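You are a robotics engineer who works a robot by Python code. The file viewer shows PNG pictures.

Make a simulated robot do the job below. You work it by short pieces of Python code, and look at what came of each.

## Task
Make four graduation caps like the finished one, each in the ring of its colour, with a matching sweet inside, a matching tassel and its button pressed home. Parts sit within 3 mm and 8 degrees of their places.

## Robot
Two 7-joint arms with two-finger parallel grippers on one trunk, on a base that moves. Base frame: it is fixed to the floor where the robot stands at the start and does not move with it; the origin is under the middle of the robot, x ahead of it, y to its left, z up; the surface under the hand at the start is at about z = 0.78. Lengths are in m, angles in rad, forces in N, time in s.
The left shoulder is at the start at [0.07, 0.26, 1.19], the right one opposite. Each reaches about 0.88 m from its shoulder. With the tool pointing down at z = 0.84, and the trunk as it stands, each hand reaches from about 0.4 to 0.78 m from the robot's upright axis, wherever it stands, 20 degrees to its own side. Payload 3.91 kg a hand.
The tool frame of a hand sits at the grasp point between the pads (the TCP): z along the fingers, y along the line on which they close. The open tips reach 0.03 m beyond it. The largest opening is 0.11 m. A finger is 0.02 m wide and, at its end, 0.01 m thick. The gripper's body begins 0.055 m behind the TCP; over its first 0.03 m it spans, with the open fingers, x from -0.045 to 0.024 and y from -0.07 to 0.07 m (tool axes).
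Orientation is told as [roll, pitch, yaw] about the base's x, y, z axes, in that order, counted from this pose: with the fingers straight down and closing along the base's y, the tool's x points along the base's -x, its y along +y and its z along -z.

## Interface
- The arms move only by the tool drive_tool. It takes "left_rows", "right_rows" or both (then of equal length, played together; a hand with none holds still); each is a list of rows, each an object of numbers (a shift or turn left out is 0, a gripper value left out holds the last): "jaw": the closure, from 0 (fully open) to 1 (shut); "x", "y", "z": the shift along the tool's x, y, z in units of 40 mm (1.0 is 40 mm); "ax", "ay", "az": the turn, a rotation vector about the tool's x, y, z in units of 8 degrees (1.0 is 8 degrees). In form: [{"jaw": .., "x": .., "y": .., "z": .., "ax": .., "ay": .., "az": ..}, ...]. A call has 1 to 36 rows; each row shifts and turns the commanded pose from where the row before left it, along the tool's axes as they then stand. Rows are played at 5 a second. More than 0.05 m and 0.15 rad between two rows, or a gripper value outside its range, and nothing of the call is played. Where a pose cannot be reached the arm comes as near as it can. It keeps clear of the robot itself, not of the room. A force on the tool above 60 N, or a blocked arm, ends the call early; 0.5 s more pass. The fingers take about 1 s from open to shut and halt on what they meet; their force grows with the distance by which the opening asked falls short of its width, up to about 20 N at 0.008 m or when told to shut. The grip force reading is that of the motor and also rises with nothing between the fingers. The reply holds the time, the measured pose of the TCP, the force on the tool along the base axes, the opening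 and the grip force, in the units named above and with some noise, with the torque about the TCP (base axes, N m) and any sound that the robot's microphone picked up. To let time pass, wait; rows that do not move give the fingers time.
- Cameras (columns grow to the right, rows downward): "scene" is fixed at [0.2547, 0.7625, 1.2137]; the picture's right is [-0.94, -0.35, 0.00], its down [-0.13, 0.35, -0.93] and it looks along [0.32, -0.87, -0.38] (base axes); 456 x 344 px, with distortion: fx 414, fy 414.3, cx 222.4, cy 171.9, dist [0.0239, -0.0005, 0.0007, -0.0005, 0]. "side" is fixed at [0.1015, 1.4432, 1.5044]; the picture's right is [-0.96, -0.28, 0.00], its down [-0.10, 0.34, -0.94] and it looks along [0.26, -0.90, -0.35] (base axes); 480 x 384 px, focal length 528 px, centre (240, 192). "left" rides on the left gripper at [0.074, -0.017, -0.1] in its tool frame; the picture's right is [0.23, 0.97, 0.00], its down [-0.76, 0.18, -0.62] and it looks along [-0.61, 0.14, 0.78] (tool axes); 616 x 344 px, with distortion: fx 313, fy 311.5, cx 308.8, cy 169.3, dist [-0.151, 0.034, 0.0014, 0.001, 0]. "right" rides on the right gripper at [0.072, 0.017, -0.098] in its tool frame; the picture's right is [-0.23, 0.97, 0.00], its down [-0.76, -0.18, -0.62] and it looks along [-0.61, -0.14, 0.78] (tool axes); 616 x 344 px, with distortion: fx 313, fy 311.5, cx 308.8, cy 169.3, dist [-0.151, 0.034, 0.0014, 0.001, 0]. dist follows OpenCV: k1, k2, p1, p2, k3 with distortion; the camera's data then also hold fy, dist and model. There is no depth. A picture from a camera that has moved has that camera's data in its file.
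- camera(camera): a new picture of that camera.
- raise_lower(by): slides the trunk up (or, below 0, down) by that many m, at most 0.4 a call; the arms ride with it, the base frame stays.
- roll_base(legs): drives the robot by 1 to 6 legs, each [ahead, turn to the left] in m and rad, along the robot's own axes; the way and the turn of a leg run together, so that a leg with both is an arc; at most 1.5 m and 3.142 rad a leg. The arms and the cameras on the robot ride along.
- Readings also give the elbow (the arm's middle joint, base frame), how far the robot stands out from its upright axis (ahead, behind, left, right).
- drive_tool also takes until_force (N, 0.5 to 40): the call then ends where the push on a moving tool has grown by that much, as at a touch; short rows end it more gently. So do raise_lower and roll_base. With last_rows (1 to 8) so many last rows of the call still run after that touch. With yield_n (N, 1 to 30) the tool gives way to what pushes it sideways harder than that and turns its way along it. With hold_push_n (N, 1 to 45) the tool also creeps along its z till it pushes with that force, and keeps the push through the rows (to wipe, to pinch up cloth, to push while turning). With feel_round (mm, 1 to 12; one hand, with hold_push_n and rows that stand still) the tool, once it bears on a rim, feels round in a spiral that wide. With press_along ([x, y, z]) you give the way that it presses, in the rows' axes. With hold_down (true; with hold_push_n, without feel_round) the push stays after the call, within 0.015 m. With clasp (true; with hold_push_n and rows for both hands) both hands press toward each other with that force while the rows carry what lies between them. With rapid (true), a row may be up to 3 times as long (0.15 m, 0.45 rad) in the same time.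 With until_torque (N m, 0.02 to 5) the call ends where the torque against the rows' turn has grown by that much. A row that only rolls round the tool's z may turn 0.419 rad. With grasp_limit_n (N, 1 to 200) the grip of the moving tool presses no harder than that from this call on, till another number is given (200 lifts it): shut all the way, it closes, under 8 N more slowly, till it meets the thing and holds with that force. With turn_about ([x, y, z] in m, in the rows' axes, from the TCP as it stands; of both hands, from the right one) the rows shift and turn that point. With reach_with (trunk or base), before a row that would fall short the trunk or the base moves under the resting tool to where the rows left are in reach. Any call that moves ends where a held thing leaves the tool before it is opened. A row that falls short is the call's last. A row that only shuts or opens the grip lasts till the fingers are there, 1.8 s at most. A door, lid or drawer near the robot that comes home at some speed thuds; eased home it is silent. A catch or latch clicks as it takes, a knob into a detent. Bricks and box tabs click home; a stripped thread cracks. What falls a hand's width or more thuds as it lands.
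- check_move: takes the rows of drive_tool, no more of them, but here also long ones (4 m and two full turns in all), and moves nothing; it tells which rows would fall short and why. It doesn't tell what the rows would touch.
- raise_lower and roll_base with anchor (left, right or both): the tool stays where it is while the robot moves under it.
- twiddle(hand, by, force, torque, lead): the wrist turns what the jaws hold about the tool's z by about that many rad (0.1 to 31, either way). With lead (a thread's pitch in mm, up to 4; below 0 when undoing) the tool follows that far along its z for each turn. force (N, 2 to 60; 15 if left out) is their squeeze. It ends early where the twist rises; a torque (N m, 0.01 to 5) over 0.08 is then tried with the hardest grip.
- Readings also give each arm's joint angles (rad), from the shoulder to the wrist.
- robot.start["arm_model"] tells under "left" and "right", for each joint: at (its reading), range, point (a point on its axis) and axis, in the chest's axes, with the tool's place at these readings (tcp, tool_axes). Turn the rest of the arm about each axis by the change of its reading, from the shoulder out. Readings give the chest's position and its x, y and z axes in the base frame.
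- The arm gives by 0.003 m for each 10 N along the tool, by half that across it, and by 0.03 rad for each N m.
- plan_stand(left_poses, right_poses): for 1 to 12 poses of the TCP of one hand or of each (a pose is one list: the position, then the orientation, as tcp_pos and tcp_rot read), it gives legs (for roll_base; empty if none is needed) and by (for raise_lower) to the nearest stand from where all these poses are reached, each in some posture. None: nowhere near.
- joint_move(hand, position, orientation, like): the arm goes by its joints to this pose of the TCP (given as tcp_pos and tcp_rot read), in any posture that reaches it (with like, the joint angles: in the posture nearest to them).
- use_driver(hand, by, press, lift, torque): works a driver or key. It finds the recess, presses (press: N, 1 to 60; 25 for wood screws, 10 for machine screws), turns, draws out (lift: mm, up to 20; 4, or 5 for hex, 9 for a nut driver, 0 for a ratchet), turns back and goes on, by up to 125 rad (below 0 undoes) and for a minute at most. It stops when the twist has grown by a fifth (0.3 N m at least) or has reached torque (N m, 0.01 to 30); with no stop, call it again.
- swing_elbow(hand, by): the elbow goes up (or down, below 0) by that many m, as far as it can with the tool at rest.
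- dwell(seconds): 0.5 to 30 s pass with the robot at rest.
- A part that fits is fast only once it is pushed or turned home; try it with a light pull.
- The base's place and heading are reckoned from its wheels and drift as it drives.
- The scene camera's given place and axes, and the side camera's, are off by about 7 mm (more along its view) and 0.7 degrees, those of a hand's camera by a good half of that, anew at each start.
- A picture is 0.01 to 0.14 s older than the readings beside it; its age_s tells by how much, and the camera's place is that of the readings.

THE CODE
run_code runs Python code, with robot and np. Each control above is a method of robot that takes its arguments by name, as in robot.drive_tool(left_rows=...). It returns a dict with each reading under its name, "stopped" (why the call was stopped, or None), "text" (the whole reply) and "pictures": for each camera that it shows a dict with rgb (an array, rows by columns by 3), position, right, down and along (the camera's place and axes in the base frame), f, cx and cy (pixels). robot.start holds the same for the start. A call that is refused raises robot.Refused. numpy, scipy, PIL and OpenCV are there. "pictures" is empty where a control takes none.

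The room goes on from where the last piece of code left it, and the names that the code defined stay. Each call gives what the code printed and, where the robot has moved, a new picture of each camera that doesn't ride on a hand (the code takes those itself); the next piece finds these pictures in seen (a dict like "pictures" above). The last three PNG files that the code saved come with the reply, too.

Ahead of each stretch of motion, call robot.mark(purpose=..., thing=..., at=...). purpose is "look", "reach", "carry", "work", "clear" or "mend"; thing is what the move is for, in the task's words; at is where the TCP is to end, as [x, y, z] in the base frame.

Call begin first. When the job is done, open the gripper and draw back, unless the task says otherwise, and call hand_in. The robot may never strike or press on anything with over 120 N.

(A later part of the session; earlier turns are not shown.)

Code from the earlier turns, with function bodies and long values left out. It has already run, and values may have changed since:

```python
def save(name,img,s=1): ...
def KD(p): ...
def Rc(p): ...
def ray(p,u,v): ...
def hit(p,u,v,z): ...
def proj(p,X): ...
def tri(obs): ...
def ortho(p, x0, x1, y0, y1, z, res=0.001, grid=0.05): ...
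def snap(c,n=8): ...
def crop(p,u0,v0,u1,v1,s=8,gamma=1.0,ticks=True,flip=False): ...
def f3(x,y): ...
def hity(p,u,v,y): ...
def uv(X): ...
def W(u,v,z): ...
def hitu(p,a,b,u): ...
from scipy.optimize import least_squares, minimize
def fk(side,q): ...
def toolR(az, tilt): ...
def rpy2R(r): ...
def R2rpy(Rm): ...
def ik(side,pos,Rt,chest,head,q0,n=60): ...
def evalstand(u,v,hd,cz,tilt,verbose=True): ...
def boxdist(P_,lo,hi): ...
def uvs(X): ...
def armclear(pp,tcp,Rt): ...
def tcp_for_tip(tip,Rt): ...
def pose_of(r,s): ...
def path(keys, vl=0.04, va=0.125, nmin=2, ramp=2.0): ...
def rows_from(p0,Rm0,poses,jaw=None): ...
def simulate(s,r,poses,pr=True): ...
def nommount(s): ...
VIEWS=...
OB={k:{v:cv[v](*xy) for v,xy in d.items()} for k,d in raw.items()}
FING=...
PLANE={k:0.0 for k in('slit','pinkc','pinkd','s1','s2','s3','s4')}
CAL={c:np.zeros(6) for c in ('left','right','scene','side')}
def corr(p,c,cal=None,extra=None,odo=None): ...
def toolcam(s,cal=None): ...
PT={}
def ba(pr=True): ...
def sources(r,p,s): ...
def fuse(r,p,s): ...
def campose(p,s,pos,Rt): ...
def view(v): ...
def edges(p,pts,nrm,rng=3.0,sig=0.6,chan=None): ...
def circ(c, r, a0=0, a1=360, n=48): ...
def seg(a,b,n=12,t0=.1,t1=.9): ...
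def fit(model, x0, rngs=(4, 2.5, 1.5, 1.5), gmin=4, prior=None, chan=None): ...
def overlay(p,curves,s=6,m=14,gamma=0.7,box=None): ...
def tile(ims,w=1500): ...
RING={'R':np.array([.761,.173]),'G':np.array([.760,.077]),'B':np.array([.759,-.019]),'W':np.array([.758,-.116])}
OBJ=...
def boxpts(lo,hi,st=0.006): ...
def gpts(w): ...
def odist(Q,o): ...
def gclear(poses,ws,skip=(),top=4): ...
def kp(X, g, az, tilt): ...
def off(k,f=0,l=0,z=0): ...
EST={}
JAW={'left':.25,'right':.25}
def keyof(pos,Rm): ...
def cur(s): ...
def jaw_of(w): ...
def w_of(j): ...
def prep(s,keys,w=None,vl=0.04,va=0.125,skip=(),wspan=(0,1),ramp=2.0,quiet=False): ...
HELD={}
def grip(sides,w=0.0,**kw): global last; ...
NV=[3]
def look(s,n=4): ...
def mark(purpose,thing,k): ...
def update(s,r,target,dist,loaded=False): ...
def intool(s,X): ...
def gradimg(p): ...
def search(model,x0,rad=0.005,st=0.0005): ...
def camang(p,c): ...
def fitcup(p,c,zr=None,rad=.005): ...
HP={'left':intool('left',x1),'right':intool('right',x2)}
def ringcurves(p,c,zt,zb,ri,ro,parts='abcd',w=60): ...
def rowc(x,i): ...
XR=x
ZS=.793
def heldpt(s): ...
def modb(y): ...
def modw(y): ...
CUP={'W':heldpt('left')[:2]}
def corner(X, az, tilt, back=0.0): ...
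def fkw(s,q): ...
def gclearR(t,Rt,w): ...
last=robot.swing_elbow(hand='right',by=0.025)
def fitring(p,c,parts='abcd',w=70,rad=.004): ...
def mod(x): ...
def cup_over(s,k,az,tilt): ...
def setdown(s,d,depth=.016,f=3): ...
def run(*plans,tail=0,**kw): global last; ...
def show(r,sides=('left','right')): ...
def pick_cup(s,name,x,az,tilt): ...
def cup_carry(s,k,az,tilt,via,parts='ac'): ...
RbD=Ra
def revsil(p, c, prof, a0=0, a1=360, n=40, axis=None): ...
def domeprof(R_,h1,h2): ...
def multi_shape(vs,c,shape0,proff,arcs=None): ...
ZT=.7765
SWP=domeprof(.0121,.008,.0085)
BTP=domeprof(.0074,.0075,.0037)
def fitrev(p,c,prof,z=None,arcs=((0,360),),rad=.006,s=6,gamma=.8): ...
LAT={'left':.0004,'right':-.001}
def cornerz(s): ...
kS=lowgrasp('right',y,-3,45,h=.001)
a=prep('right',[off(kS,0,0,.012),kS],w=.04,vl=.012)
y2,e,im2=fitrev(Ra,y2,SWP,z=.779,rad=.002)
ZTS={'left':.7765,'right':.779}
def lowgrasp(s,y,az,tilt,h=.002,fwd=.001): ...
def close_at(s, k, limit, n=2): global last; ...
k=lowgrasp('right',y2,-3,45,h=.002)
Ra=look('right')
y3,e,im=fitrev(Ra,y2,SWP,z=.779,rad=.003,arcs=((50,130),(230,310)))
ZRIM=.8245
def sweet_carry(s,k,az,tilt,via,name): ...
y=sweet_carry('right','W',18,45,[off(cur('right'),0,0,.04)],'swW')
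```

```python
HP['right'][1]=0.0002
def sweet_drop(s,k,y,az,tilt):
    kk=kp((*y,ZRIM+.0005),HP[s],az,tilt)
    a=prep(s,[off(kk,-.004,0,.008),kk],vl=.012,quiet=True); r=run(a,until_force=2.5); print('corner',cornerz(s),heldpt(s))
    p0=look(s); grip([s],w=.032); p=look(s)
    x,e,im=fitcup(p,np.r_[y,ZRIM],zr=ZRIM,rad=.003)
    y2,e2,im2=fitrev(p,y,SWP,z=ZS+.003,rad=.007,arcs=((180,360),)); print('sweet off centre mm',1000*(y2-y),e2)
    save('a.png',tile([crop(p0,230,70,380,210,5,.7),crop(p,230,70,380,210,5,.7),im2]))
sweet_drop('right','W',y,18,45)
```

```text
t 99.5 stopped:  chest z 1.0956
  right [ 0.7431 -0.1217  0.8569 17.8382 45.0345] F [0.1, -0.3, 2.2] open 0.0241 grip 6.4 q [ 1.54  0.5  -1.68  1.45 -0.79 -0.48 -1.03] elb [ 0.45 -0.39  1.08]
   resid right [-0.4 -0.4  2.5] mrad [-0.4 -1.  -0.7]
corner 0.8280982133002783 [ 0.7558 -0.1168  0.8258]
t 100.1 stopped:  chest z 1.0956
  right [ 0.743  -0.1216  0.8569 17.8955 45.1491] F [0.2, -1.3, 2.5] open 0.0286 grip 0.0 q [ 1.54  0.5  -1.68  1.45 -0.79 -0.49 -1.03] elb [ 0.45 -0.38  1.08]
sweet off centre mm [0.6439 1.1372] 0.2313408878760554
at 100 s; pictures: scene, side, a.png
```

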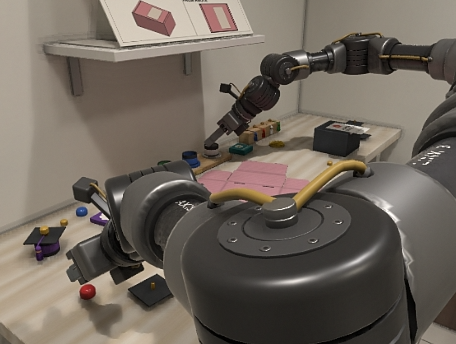

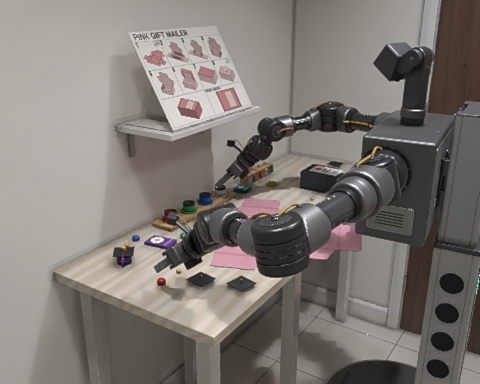

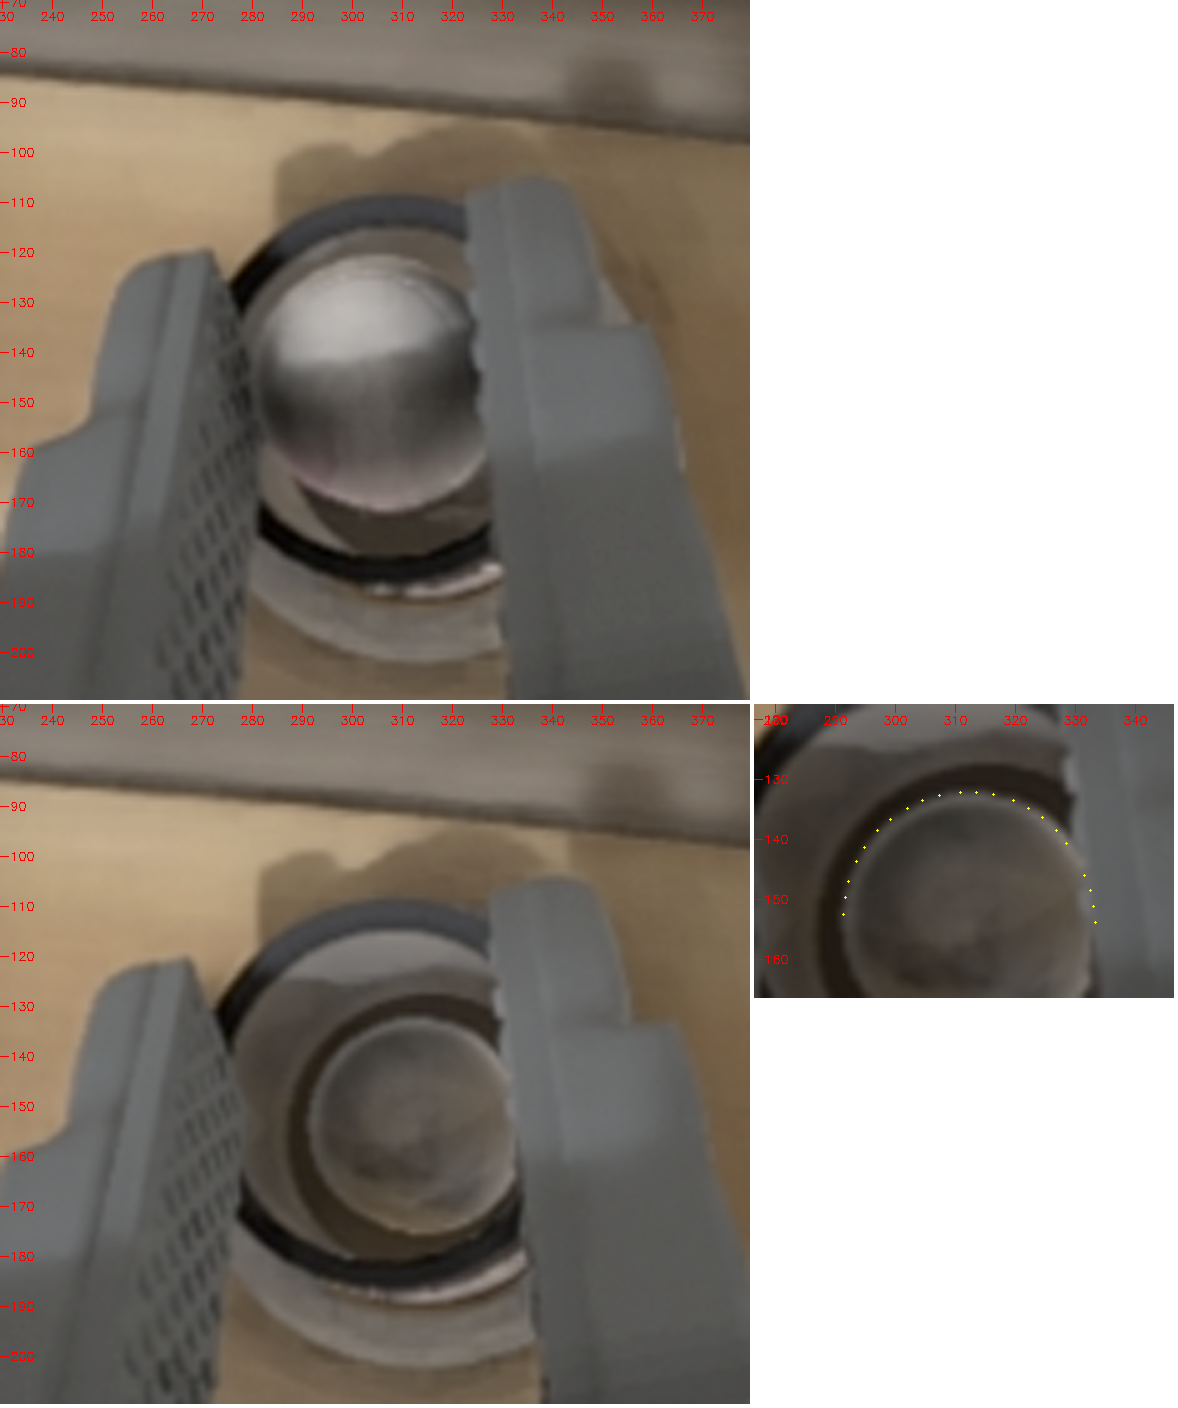

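```python
p=view('R%d'%(NV[0]-1))
def mod(x): return [(p,circ(x[:3],x[3],a0,a1,20)) for a0,a1 in ((-20,55),(165,230))]+[(p,circ(x[:3],x[4],-20,55,20))]
print(fit(mod,[*y,ZRIM,.0183,.0218],prior=lambda x:[(x[3]-.0183)*1e6],rngs=(2,1.5)))
CUP['W']=(CUP['W']+y)/2
ZTS={'left':.7795,'right':.7795}   # height of my model's finger corner when it touches the table
BRD={'A':[.349,.382,-12.5],'B':[.453,.422,-7],'C':[.482,-.600,-3.4],'D':[.554,-.740,4]}
k0=cur('right'); kD=kp((.554,-.740,.7905),(-.01,LAT['right'],.0293),-40,48); kh=off(kD,-.015,0,.04)
mark('clear','white sweet',kh)
a=prep('right',[off(k0,-.015,0,.018),(.66,-.28,.89,5,47),(.60,-.50,.915,-18,48),kh],w=.03,wspan=(.3,.9))
simulate('right',last,np.vstack([a['ps'],path([kh,kD])])); print(gclear([kD],.03))
La=look('left'); y,e,im=fitrev(La,[.536,.486],SWP); print('red sweet',y,e)
kS=lowgrasp('left',y,-5,50,h=.0015)
b=prep('left',[off(kS,-.004,0,.02)],w=.04,vl=.015); print(gclear([kS],.04))
run(a,b)
Ra=look('right'); La=look('left'); y,e,im=fitrev(La,y,SWP); print('red sweet',y,e)
save('a.png',tile([crop(Ra,0,0,616,230,2,.6),im]))
```

```text
(array([ 0.757 , -0.1149,  0.8186,  0.0183,  0.0222]), 0.10922393858634646)
right 19 rows; arm ('shelf', 0.017) hand [('f:cupW', 11.4), ('f:rwall', 35.1), ('b:rwall', 35.9), ('f:pinD', 36.6)]
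0 [ 0.738 -0.122  0.864 17.986 45.018] e 0.000 [ 1.56  0.51 -1.68  1.48 -0.81 -0.49 -1.01] [ 0.44 -0.39  1.09] ('shelf', 0.017)
3 [ 0.687 -0.207  0.884 11.483 46.181] e 0.000 [ 1.59  0.75 -1.66  1.78 -0.92 -0.61 -0.84] [ 0.4  -0.47  1.1 ] ('shelf', 0.077)
6 [ 0.648 -0.317  0.895  1.384 47.259] e 0.000 [ 1.62  0.99 -1.67  1.95 -0.98 -0.66 -0.75] [ 0.34 -0.54  1.1 ] ('box', 0.079)
9 [  0.619  -0.43    0.911 -10.603  47.863] e 0.000 [ 1.67  1.21 -1.66  1.98 -1.05 -0.66 -0.72] [ 0.28 -0.58  1.11] ('box', 0.078)
12 [  0.587  -0.543   0.912 -22.358  48.   ] e 0.000 [ 1.68  1.39 -1.66  1.91 -1.03 -0.64 -0.78] [ 0.21 -0.61  1.1 ] ('box', 0.08)
15 [  0.553  -0.652   0.886 -33.23   48.   ] e 0.000 [ 1.63  1.53 -1.7   1.75 -0.87 -0.62 -0.91] [ 0.16 -0.63  1.09] ('rwall', 0.094)
18 [  0.53   -0.721   0.858 -40.     48.   ] e 0.000 [ 1.57  1.57 -1.76  1.6  -0.72 -0.57 -0.97] [ 0.15 -0.63  1.09] ('rwall', 0.081)
21 [  0.542  -0.731   0.818 -40.     48.   ] e 0.000 [ 1.49  1.52 -1.83  1.51 -0.56 -0.53 -0.99] [ 0.17 -0.62  1.08] ('table', 0.059)
[('f:brdD', 3.4), ('f:pinD', 11.0), ('f:table', 13.9), ('f:rwall', 25.6)]
red sweet [0.5363 0.4858] 0.17424386905328543
left 5 rows; arm ('table', 0.067) hand [('f:swR', 12.0), ('f:table', 24.3), ('b:pinB', 32.1), ('f:btnB', 35.8)]
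[('f:table', 4.3), ('f:swR', 7.8), ('b:pinB', 12.3), ('b:brdB', 21.3)]
t 104.3 stopped:  chest z 1.0899
  right [  0.5303  -0.7227   0.856  -39.8141  47.785 ] F [0.2, -0.1, 0.2] open 0.0311 grip 0.0 q [ 1.45  1.58 -1.62  1.6  -0.74 -0.56 -0.97] elb [ 0.14 -0.63  1.09]
  left [ 0.5154  0.4855  0.8287 -5.1883 49.9621] F [-0.3, -0.3, 0.4] open 0.0402 grip 0.0 q [ 1.21  1.38 -1.49  2.02 -0.47 -0.46 -1.42] elb [0.12 0.64 1.06]
   resid right [-0.2 -1.2 -1.4] mrad [5.2 0.8 4. ]
   resid left [-0.9 -1.2  1.3] mrad [ 2.6 -0.9 -4. ]
red sweet [0.5361 0.4854] 0.227785017078095
at 104 s; pictures: scene, side, a.png
```

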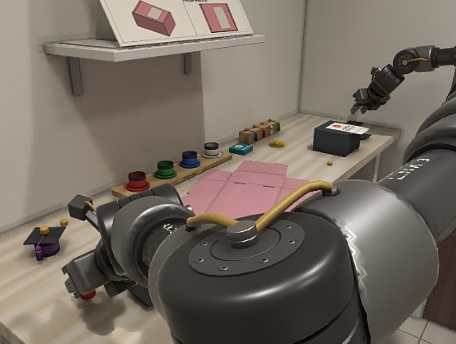

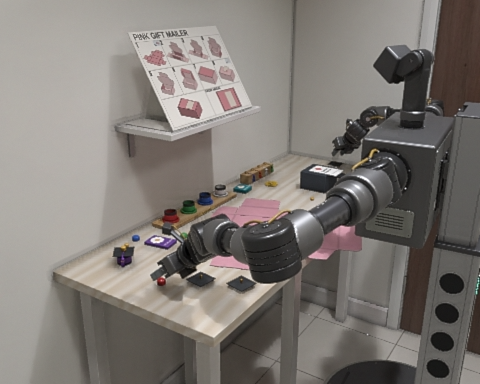

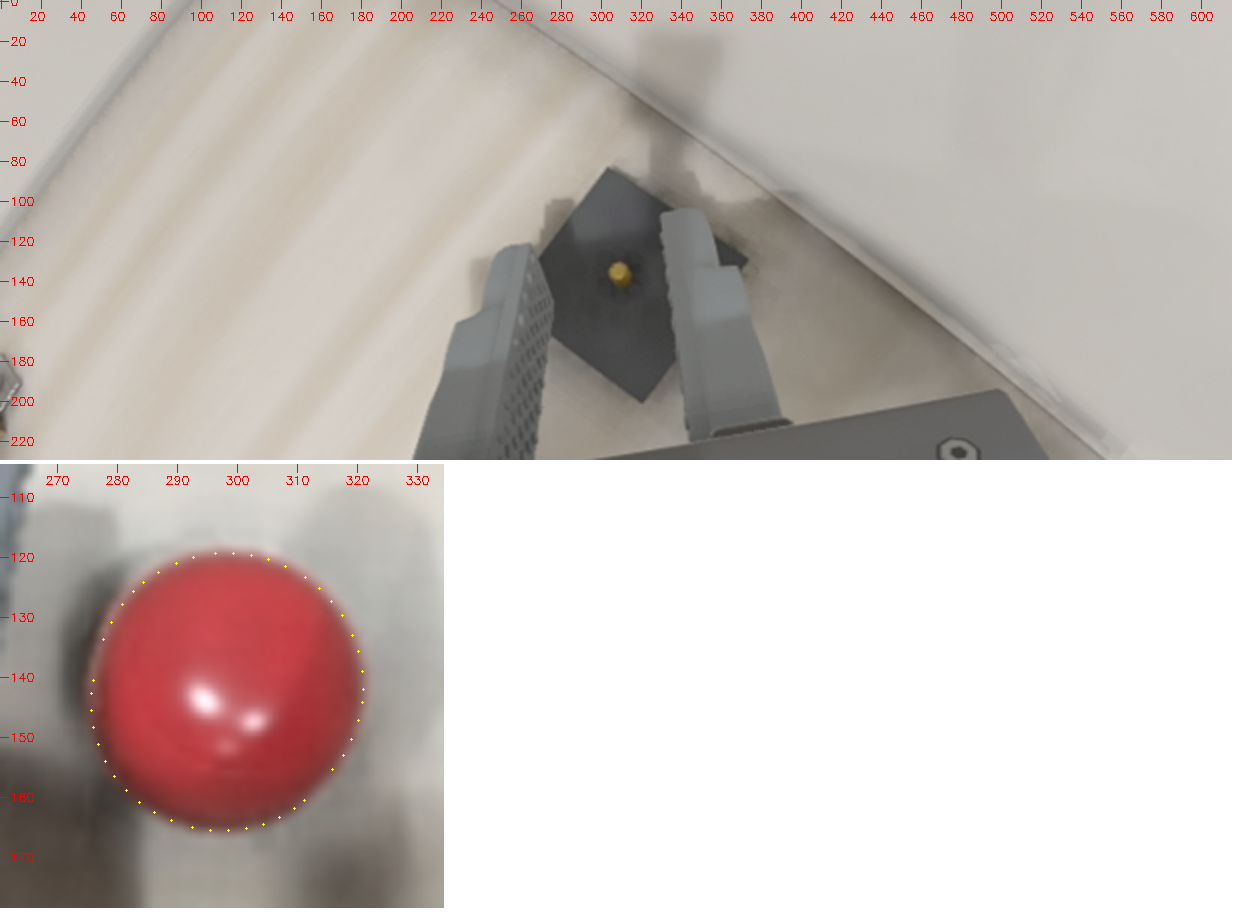

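```python
RhD=Ra
kS=lowgrasp('left',y,-5,50,h=-.0035)
mark('reach','red sweet',kS)
a=prep('left',[off(kS,0,0,.008),kS],vl=.006); r=run(a,until_force=2.5); print('corner z',cornerz('left'))
La=look('left'); y2,e,im2=fitrev(La,y,SWP,rad=.003); print(y2,e)
save('a.png',tile([im2,crop(La,200,60,420,220,4)]))
```

```text
left 7 rows; arm ('table', 0.042) hand [('f:table', -0.7), ('f:swR', 8.0), ('b:pinB', 8.6), ('b:brdB', 16.3)]
t 106.3 stopped: stopped in row 7 (left hand): the force on the tool changed by as much as was asked; the comman chest z 1.0898
  left [ 0.5191  0.4868  0.8058 -5.276  49.9619] F [1.0, -0.6, 1.2] open 0.0402 grip 0.1 q [ 1.16  1.36 -1.51  1.98 -0.39 -0.46 -1.46] elb [0.13 0.64 1.05]
   resid left [-0.5  0.3  0. ] mrad [ 2.6 -0.3 -3.5]
corner z 0.7800078569105696
[0.5355 0.4857] 0.23057580415479212
at 106 s; pictures: scene, side, a.png
```

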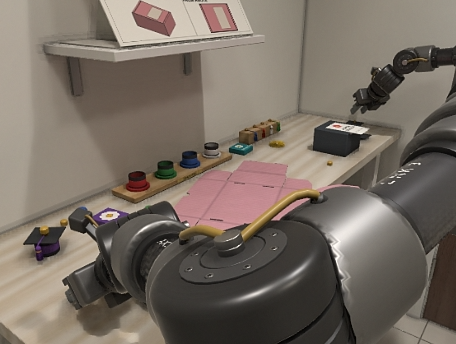

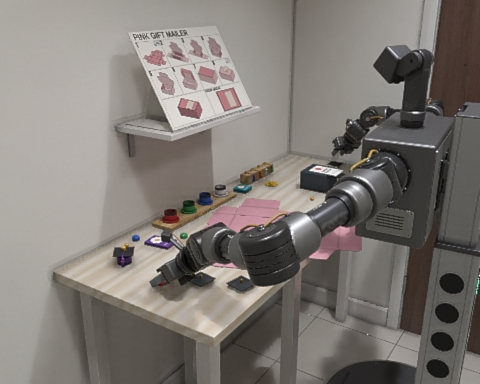

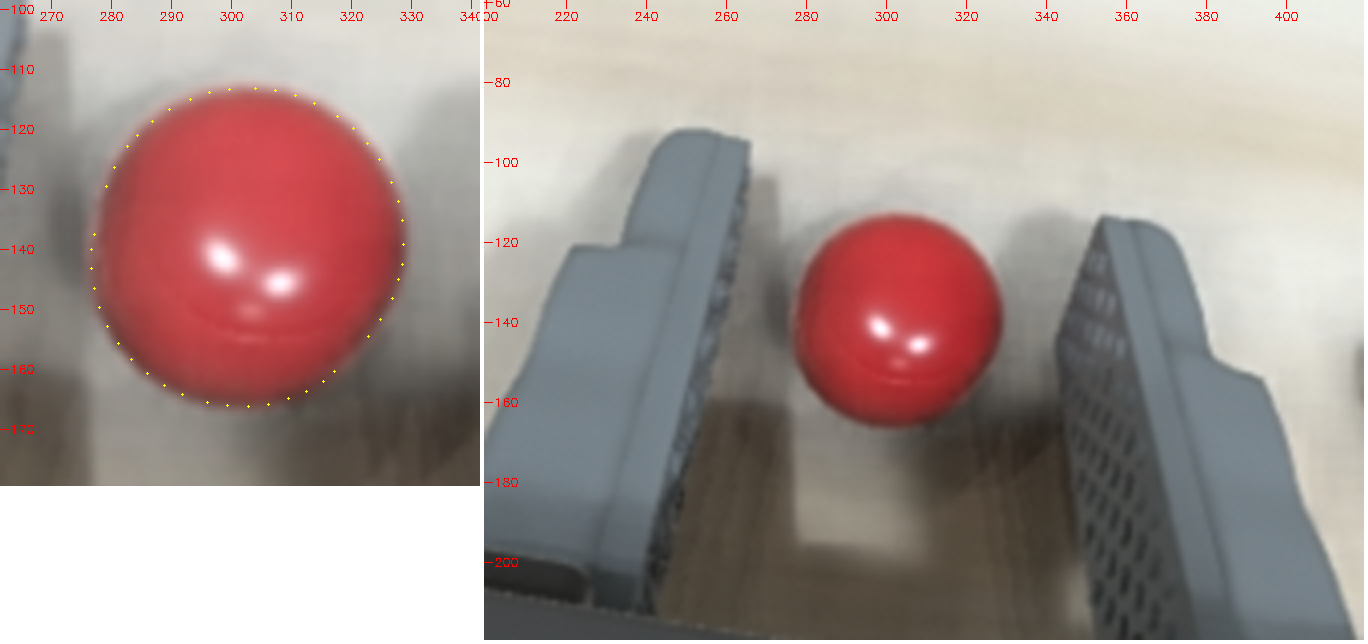

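```python
k=lowgrasp('left',y2,-5,50,h=.002,fwd=.0005); print(k-cur('left'))
close_at('left',k,8)
Lg=look('left')
ims=[]
for v in ('L14','L5','L%d'%int(La['name'][1:])): ims.append(crop(VIEWS[v][1],215,75,400,165,4,.8))
for v in ('R30','R18',RhD['name']): ims.append(crop(VIEWS[v][1],215,85,400,175,4,.7))
print([(v,keyof(*VIEWS[v][1]['tool'])) for v in ('R30','R18')])
save('a.png',tile(ims))
```

```text
[-0.0009  0.0002  0.0015  0.0593  0.0119]
t 108.1 stopped:  chest z 1.0899
  left [ 0.519   0.4868  0.8089 -4.6763 50.0765] F [-0.8, 0.5, -0.5] open 0.0243 grip 7.2 q [ 1.16  1.36 -1.51  1.99 -0.39 -0.47 -1.45] elb [0.12 0.63 1.05]
   resid left [-0.   0.2  0.5] mrad [-0.3 -1.2  5.5]
[('R30', array([ 0.5922, -0.2702,  0.8544, -3.1374, 44.9848])), ('R18', array([  0.6474,  -0.7182,   0.8563, -31.7955,  54.8328]))]
at 108 s; pictures: scene, side, a.png
```

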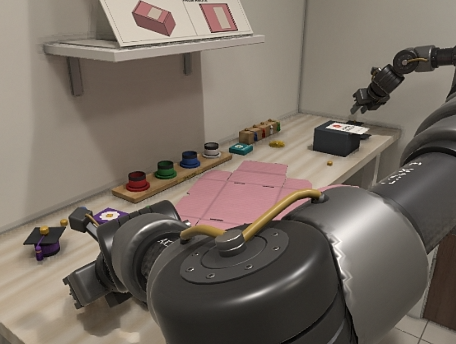

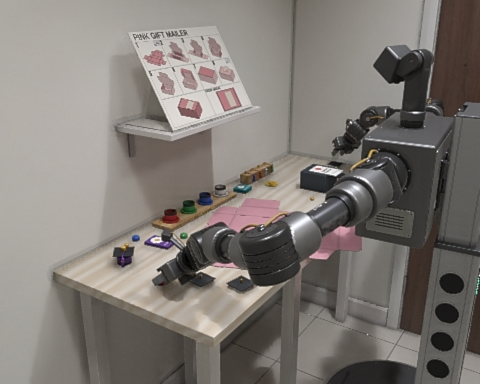

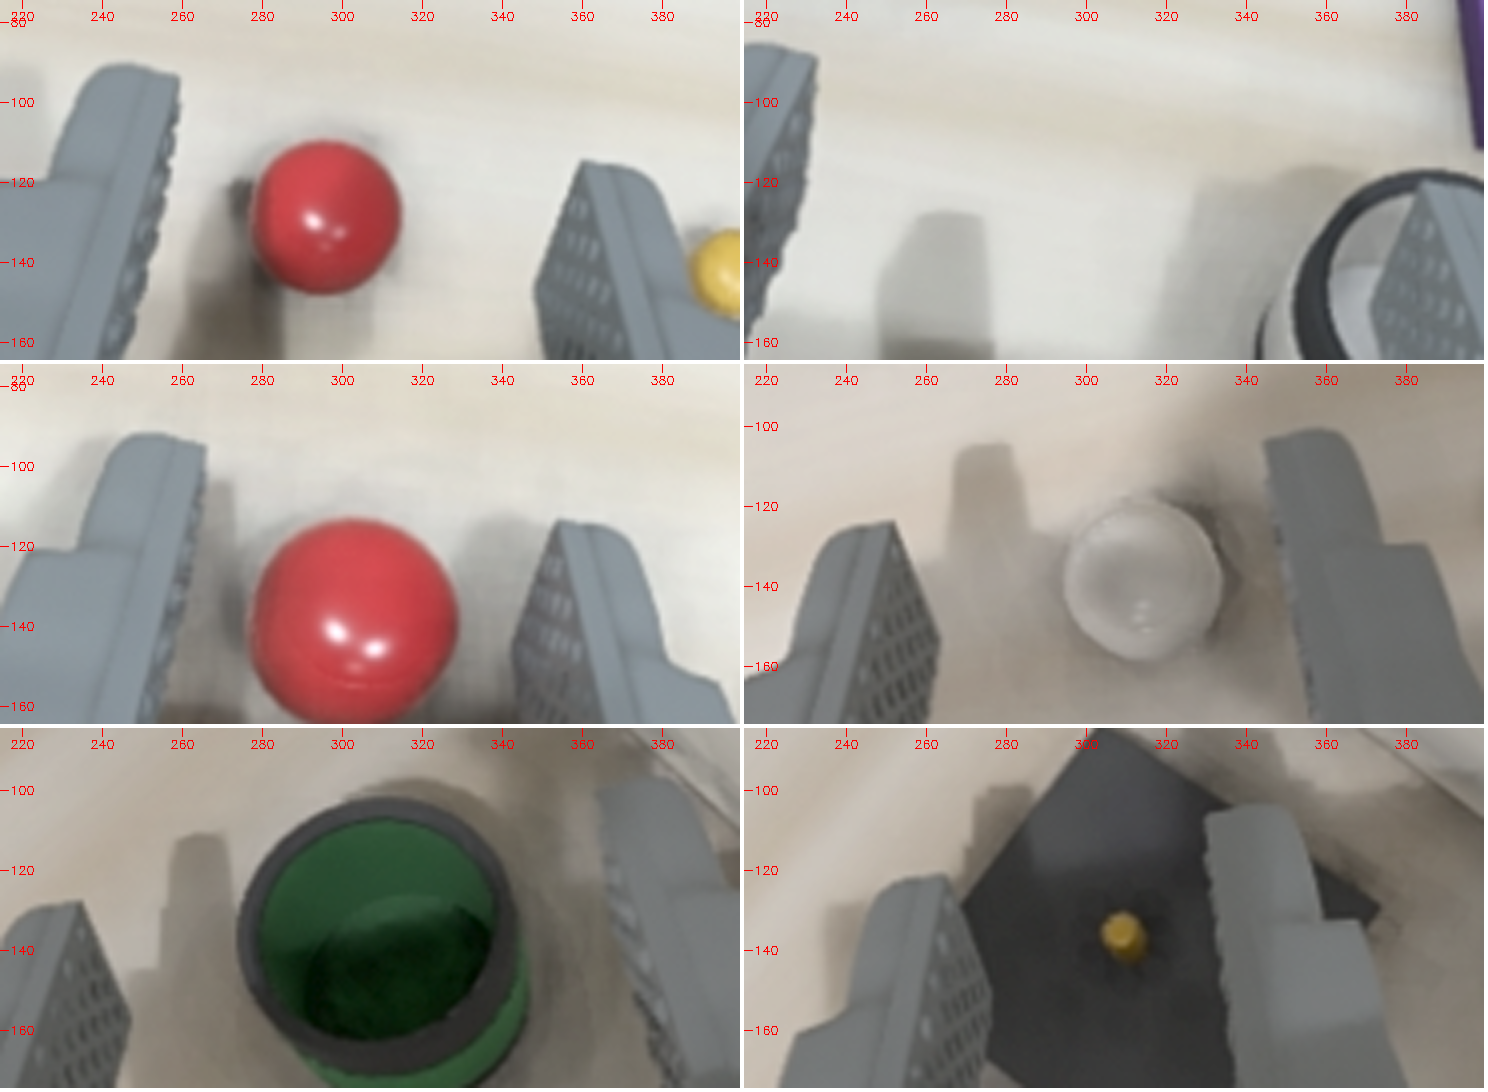

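```python
FING['left']+=[((1,-.0229),(259.5,93.5)),((1,.0229),(360,114.5)),((-1,.0229),(347.8,146.8)),((1,-.0354),(233,89)),((1,.0354),(384.2,119.8)),((-1,.0354),(370.8,151.5)),((1,-.0201),(266,94.8)),((1,.0201),(354.2,113.5)),((-1,.0201),(342.5,145.5))]
FING['right']+=[((1,-.02265),(251.8,123.8)),((-1,-.02265),(263.5,153)),((1,.02265),(344.3,103.8)),((1,-.0319),(234.8,127.5)),((-1,-.0319),(247.3,157.5)),((1,.0319),(363.3,99.8)),((1,-.01555),(265.3,121.3)),((-1,-.01555),(276.5,150.5)),((1,.01555),(329.5,106.3))]
HGT={}
def addrev(name,c,prof,h,vs):
    OB[name]={}; PT.pop(name,None); HGT[name]=h
    for v in vs:
        p=view(v); y,e,_=fitrev(p,c,prof,z=.7765,rad=.004)
        if e<.45: OB[name][v]=tuple(proj(p,W(*y,.7765+h))[0])
        else: print('skip',name,v,e)
addrev('sweetG',[.6617,.229],SWP,.007,('L0','L2','L3','L5','L6','L14','R21','R27','S'))
addrev('sweetB',[.7776,.3256],SWP,.007,('R15','R16','R21','R22','R27','S'))
addrev('btnC',[.769,.3755],BTP,.005,('R15','R16','R21','R22','S'))
addrev('btnA',[.5332,.332],BTP,.005,('L0','L2','L14','S'))
addrev('sweetR',[.536,.4857],SWP,.007,('L14','S',La['name']))
HGT['btnN']=.005; HGT['btnB']=.005
OB['bow']['R30']=(1009/2.4-.5,(844-764)/2.4-.5); OB['bow']['L12']=(1203/2-.5,(1225-874)/2-.5)
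for k,(X,Y) in {'D1':(593,53),'D2':(719,129),'D3':(597,264),'Dpin':(581,130)}.items(): OB[k][RbD['name']]=(X/2.4-.5,Y/2.4-.5)
def ba(pr=True):
    names=list(OB); hv=[v for v in VIEWS if VIEWS[v][0] in('left','right') and any(v in OB[k] for k in names)]; cams=list(CAL)
    for k in names:
        if k not in PT: PT[k]=tri([(corr(VIEWS[v][1],VIEWS[v][0]),*xy) for v,xy in OB[k].items()])[0]
    x0=np.r_[np.concatenate([CAL[c] for c in cams]),np.zeros(3),0.0095,0.78,0.0009,0.03,0.779,np.zeros(6*len(hv)),np.concatenate([PT[k] for k in names])]
    def unpack(x):
        cal={c:x[6*i:6*i+6] for i,c in enumerate(cams)}; ex={v:x[32+6*i:38+6*i] for i,v in enumerate(hv)}
        return cal,x[24:27],x[27:32],ex,dict(zip(names,x[32+6*len(hv):].reshape(-1,3)))
    def res(x,det=False):
        cal,odo,(fw,zp,y0,tz,zt),ex,pt=unpack(x); out=[];dd={}
        for v in hv+['S','D']:
            c,p,o=VIEWS[v]; ks=[k for k in names if v in OB[k]]
            e=proj(corr(p,c,cal,ex.get(v),odo if o else None),[pt[k] for k in ks])-np.array([OB[k][v] for k in ks]); out.append(e.ravel()/0.4); dd[v]=(ks,e)
        for s in FING:
            e=proj(toolcam(s,cal),[(a*fw,y+np.sign(y)*y0,tz) for (a,y),_ in FING[s]])-np.array([b for _,b in FING[s]]); out.append(e.ravel()/0.5); dd[s]=(list(range(len(e))),e)
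        for c in cams: out.append(cal[c]/(np.r_[[.004]*3,[.008]*3]*(1 if c in FING else 2)))
        out.append(odo/[.004,.004,.006]); out.append([(fw-.01)/.001,(tz-.03)/.002,(zt-(.7795-(tz-.03)*.67))/.0005])
        for v in hv: out.append(ex[v]/np.r_[[.0007]*3,[.002]*3])
        out.append([(pt[k][2]-zp-h)/.0007 for k,h in PLANE.items()]); out.append([(pt[k][2]-zt-h)/.0007 for k,h in HGT.items()])
        return dd if det else np.concatenate(out)
    sol=least_squares(res,x0,loss='soft_l1',x_scale=0.01,max_nfev=25)
    cal,odo,g,ex,pt=unpack(sol.x); CAL.update(cal); PT.update(pt)
    for c in cams: print(c,cal[c])
    print('odo',odo,'fw zp y0 tz zt',g,'max view shift',max(np.abs(ex[v][:3]).max() for v in hv))
    print({v:round(float(np.sqrt((e**2).mean())),2) for v,(ks,e) in res(sol.x,True).items()})
    return ex,odo
CAL_old={c:CAL[c].copy() for c in CAL}
EX,ODO=ba()
for k in ('sweetG','sweetB','sweetR','btnA','btnB','btnC','btnN','A1','B1','C1','D1','D2','Apin','Cpin','Dpin','tG','tW','tR','tB','rimW','rimR','rimG'): print(k,uv(PT[k]),end='; ')
```

```text
left [ 0.0016  0.0012 -0.0004  0.0018  0.0058 -0.0025]
right [ 0.0026 -0.0017 -0.012   0.0008 -0.0049 -0.0068]
scene [ 0.0068 -0.0062  0.0059  0.0033  0.005   0.0006]
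side [-0.0024  0.0023 -0.0004 -0.0008  0.0013  0.0032]
odo [-0.0006  0.      0.0013] fw zp y0 tz zt [0.0095 0.7816 0.0008 0.0296 0.7795] max view shift 0.0011953923463155754
{'L0': 0.32, 'R0': 0.21, 'L1': 0.28, 'R1': 0.32, 'L2': 0.12, 'R2': 0.1, 'L3': 0.11, 'L5': 0.09, 'L6': 0.04, 'L11': 0.11, 'L12': 0.04, 'L14': 0.05, 'R15': 0.09, 'R16': 0.08, 'R21': 0.08, 'R22': 0.09, 'R24': 0.27, 'R27': 0.05, 'R30': 0.04, 'L39': 0.02, 'S': 0.17, 'D': 0.28, 'left': 0.23, 'right': 0.45}
sweetG [0.6605 0.2286 0.7869]; sweetB [0.7766 0.3237 0.7867]; sweetR [0.5343 0.4859 0.7865]; btnA [0.5308 0.3323 0.7844]; btnB [0.5323 0.4143 0.7838]; btnC [0.768  0.3737 0.7843]; btnN [ 0.4575 -0.2926  0.7844]; A1 [0.3681 0.3471 0.7878]; B1 [0.475  0.3895 0.788 ]; C1 [ 0.5114 -0.5728  0.7888]; D1 [ 0.583  -0.7658  0.7895]; D2 [ 0.5259 -0.7699  0.7883]; Apin [0.3472 0.3809 0.7996]; Cpin [ 0.4809 -0.6     0.8007]; Dpin [ 0.5529 -0.7393  0.7999]; tG [ 0.7333 -0.4769  0.8137]; tW [ 0.733  -0.4274  0.8154]; tR [ 0.7341 -0.3772  0.8146]; tB [ 0.735  -0.3274  0.8146]; rimW [0.593  0.3936 0.8131]; rimR [ 0.6797 -0.6073  0.8106]; rimG [ 0.676  -0.7337  0.812 ];
at 108 s; pictures: none, as the robot has not moved
```

```python
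ZT=.7795; ZTS={'left':.780,'right':.780}
XR=XR+[-.001,0,0,0,.0028,.0028,0,0]
vs=[(view('L11'),1,'acd',75),(view('L11'),2,'bd',50),(view('L11'),0,'a',45),(view('L2'),2,'abcd',70),(view('L2'),3,'abcd',70),(view('R15'),3,'ac',75),(view('R15'),2,'abcd',80),(view('R21'),1,'abcd',80),(view('R27'),0,'b',60),(view('R27'),1,'ac',70)]
def mod(x):
    o=[]
    for p,i,parts,w in vs: o+=ringcurves(p,rowc(x,i),*x[4:8],parts,w)
    return o
XR,e=fit(mod,XR,rngs=(3,2,1.5)); print(XR,e)
ZRT,ZS=XR[4],XR[5]; ZRIM=.8275
for i,k in enumerate('WBGR'): RING[k]=rowc(XR,i); CUP[k]=RING[k].copy(); OBJ['ring'+k]=('c',*RING[k],.029,ZRT); OBJ['cup'+k]=('c',*RING[k],.0215,ZRIM)
for n,o in list(OBJ.items()):
    if n[:3] in('rin','cup') or n in('wall','rwall','shelf'): continue
    OBJ[n]=('b',o[1],(o[2][0],o[2][1],o[2][2]+.003)) if o[0]=='b' else (*o[:4],o[4]+.003)
p=view('R27')
for k in 'WGR': x,e,im=fitcup(p,np.r_[CUP[k],ZRIM],zr=None); print(k,x,e,RING[k])
Lg=corr(VIEWS[Lg['name']][1],'left')
def held_rev(s,p,c,prof,z):
    y3,e,im=fitrev(p,c,prof,z=z,rad=.003,arcs=((50,130),(230,310))); HP[s]=intool(s,(*y3,z)); print(y3,e,HP[s],'ahead of corner mm %.1f'%(1000*((HP[s][0]+.0093)*np.cos(np.radians(cur(s)[4]))+(HP[s][2]-.03)*np.sin(np.radians(cur(s)[4]))))); return im
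im=held_rev('left',Lg,[.5345,.486],SWP,ZT)
y=sweet_carry('left','R',-6,50,[off(cur('left'),0,0,.05),(.63,.30,.885,-6,50)],'swR')
```

```text
[ 0.756  -0.1164  0.0011  0.0961  0.8015  0.7959  0.0217  0.029 ] 0.2261708451269095
W [ 0.7576 -0.1176  0.8263  0.0223  0.0178] 0.12326903344713712 [ 0.756  -0.1164]
G [0.7583 0.0766 0.8272 0.0218 0.0183] 0.11038983321310039 [0.7582 0.0757]
R [0.7621 0.1759 0.8269 0.02   0.0201] 0.17675306424918472 [0.7593 0.1717]
[0.5339 0.4866] 0.2651077324705637 [-0.0124 -0.0003  0.0298] ahead of corner mm -2.1
left 13 rows; arm ('shelf', 0.041) hand [('f:table', 11.7), ('f:cupR', 18.8), ('b:pinB', 19.2), ('b:brdB', 28.6)]
('shelf', 0.04) [('f:cupR', 2.6), ('f:ringR', 28.6), ('f:stand', 34.1), ('f:wall', 45.8)]
t 111.1 stopped:  chest z 1.0908
  left [ 0.7157  0.1736  0.8694 -6.1259 50.0768] F [-0.1, -0.7, 0.5] open 0.0243 grip 6.4 q [ 1.44  0.41 -1.48  1.49 -0.9  -0.73 -1.  ] elb [0.4  0.41 1.05]
   resid left [ 1.2 -1.5 -0.7] mrad [-1.8 -0.1 -3.4]
cup [0.7589 0.1723] 0.28083915828621175 [-0.0004  0.0006]
sweet [ 0.0009 -0.0003] 0.09984583208802217
at 111 s; pictures: scene, side, a.png
```

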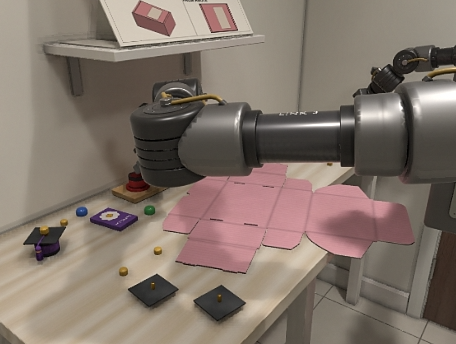

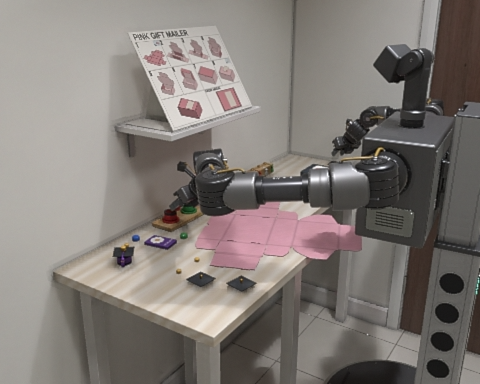

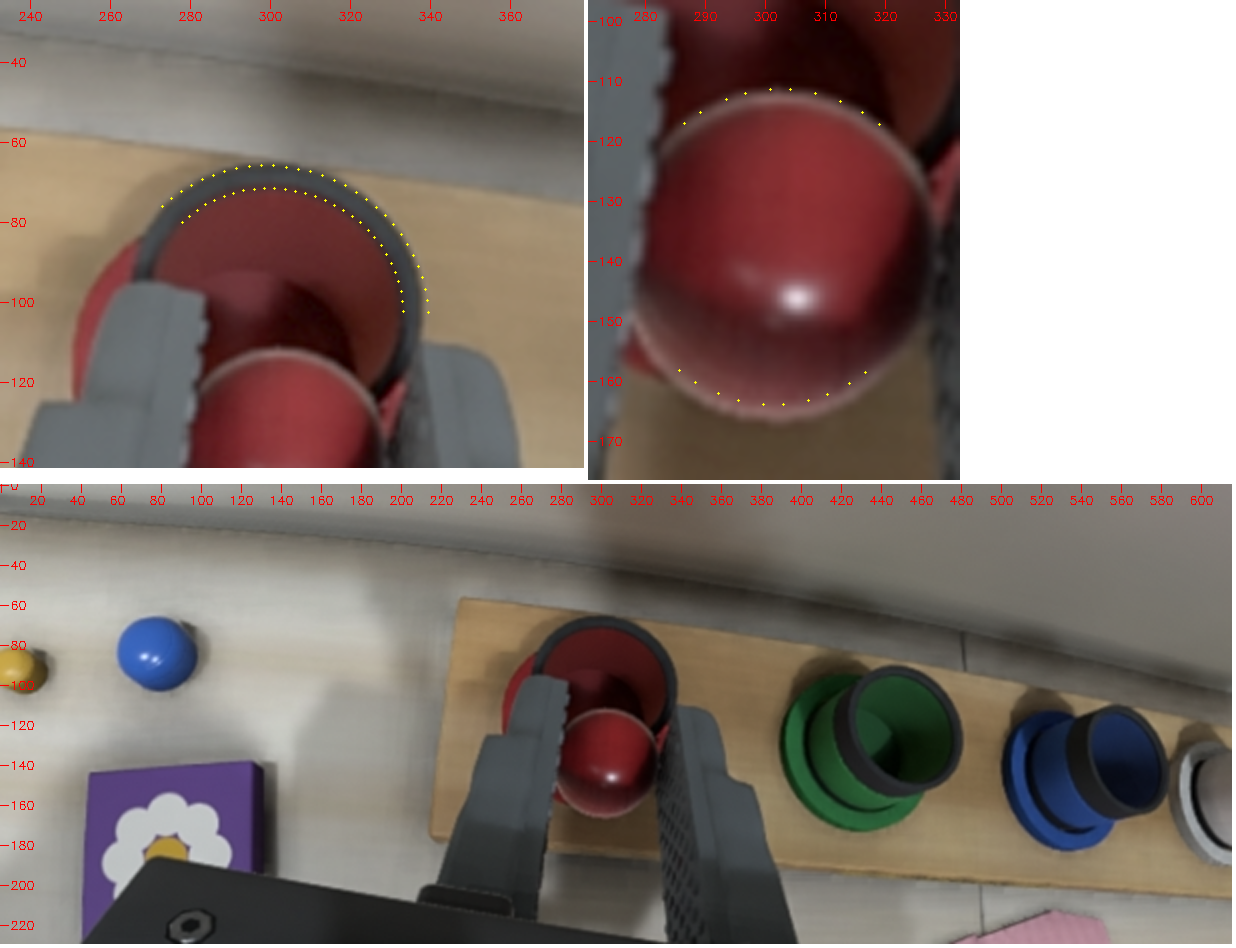

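```python
p=view('L%d'%(NV[0]-1))
x,e,im=fitcup(p,np.r_[CUP['G'],ZRIM],zr=ZRIM); print('green cup',x,e)
RO,RI=.0215,.0180
def rimfit(p,c,a0=110,a1=250,rad=.004):
    ca=camang(p,c)
    def mod(x): return [(p,circ((*x,ZRIM),RO,ca+a0,ca+a1,30)),(p,circ((*x,ZRIM),RI,ca+a0,ca+a1,30))]
    y,e=fit(mod,search(mod,c,rad),rngs=(2,1.5,1.5),gmin=2); return y,e,[m[1][0] for m in mod(y)]
y,e,_=rimfit(p,CUP['R']); print(y,e)
sweet_drop('left','R',y,-6,50); CUP['R']=(CUP['R']+y)/2
k0=cur('left'); kS=lowgrasp('left',[.6605,.2286],-6,50,h=.002,fwd=0)
mark('reach','green sweet',kS)
a=prep('left',[off(k0,-.02,0,.016),off(kS,0,0,.05),off(kS,-.004,0,.022)],w=.04,vl=.03,wspan=(.3,.9)); print(gclear([kS],.04)); run(a)
La=look('left'); y,e,im=fitrev(La,[.6605,.2286],SWP); print('green sweet',y,e)
save('b.png',tile([im,crop(La,0,0,616,230,2)]))
```

```text
green cup [0.7572 0.0757 0.8275 0.0216 0.0183] 0.14061330401226002
[0.7595 0.1723] 0.4258431692101211
t 113.1 stopped:  chest z 1.0908
  left [ 0.7439  0.1721  0.8574 -5.866  50.0193] F [-0.1, 0.3, -0.8] open 0.0243 grip 6.8 q [ 1.43  0.36 -1.5   1.34 -0.8  -0.68 -1.1 ] elb [0.41 0.4  1.04]
   resid left [-0.2 -0.5  0.5] mrad [-1.6 -0.4  3.3]
corner 0.8304330197148546 [0.7594 0.1721 0.8282]
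t 113.6 stopped:  chest z 1.0908
  left [ 0.7441  0.1718  0.8572 -5.7513 49.9047] F [0.1, -0.5, -0.1] open 0.0319 grip 0.0 q [ 1.43  0.36 -1.5   1.34 -0.8  -0.68 -1.1 ] elb [0.41 0.4  1.04]
sweet off centre mm [3.0225 3.3344] 0.4954703946079043
left 8 rows; arm ('shelf', 0.034) hand [('f:cupR', 8.3), ('f:swG', 11.8), ('f:packet', 16.8), ('f:table', 24.3)]
[('f:packet', -4.8), ('f:table', 2.3), ('f:swG', 7.9), ('b:table', 29.8)]
t 115.6 stopped:  chest z 1.0908
  left [ 0.6393  0.2325  0.8315 -5.7516 50.1339] F [1.0, 0.0, -0.4] open 0.0403 grip 0.0 q [ 1.33  0.65 -1.48  1.82 -0.87 -0.86 -0.96] elb [0.35 0.49 1.02]
   resid left [-0.4  2.3  0.8] mrad [-1.5 -2.5  3.7]
green sweet [0.6614 0.2275] 0.34605229460914655
at 116 s; pictures: scene, side, a.png, b.png
```

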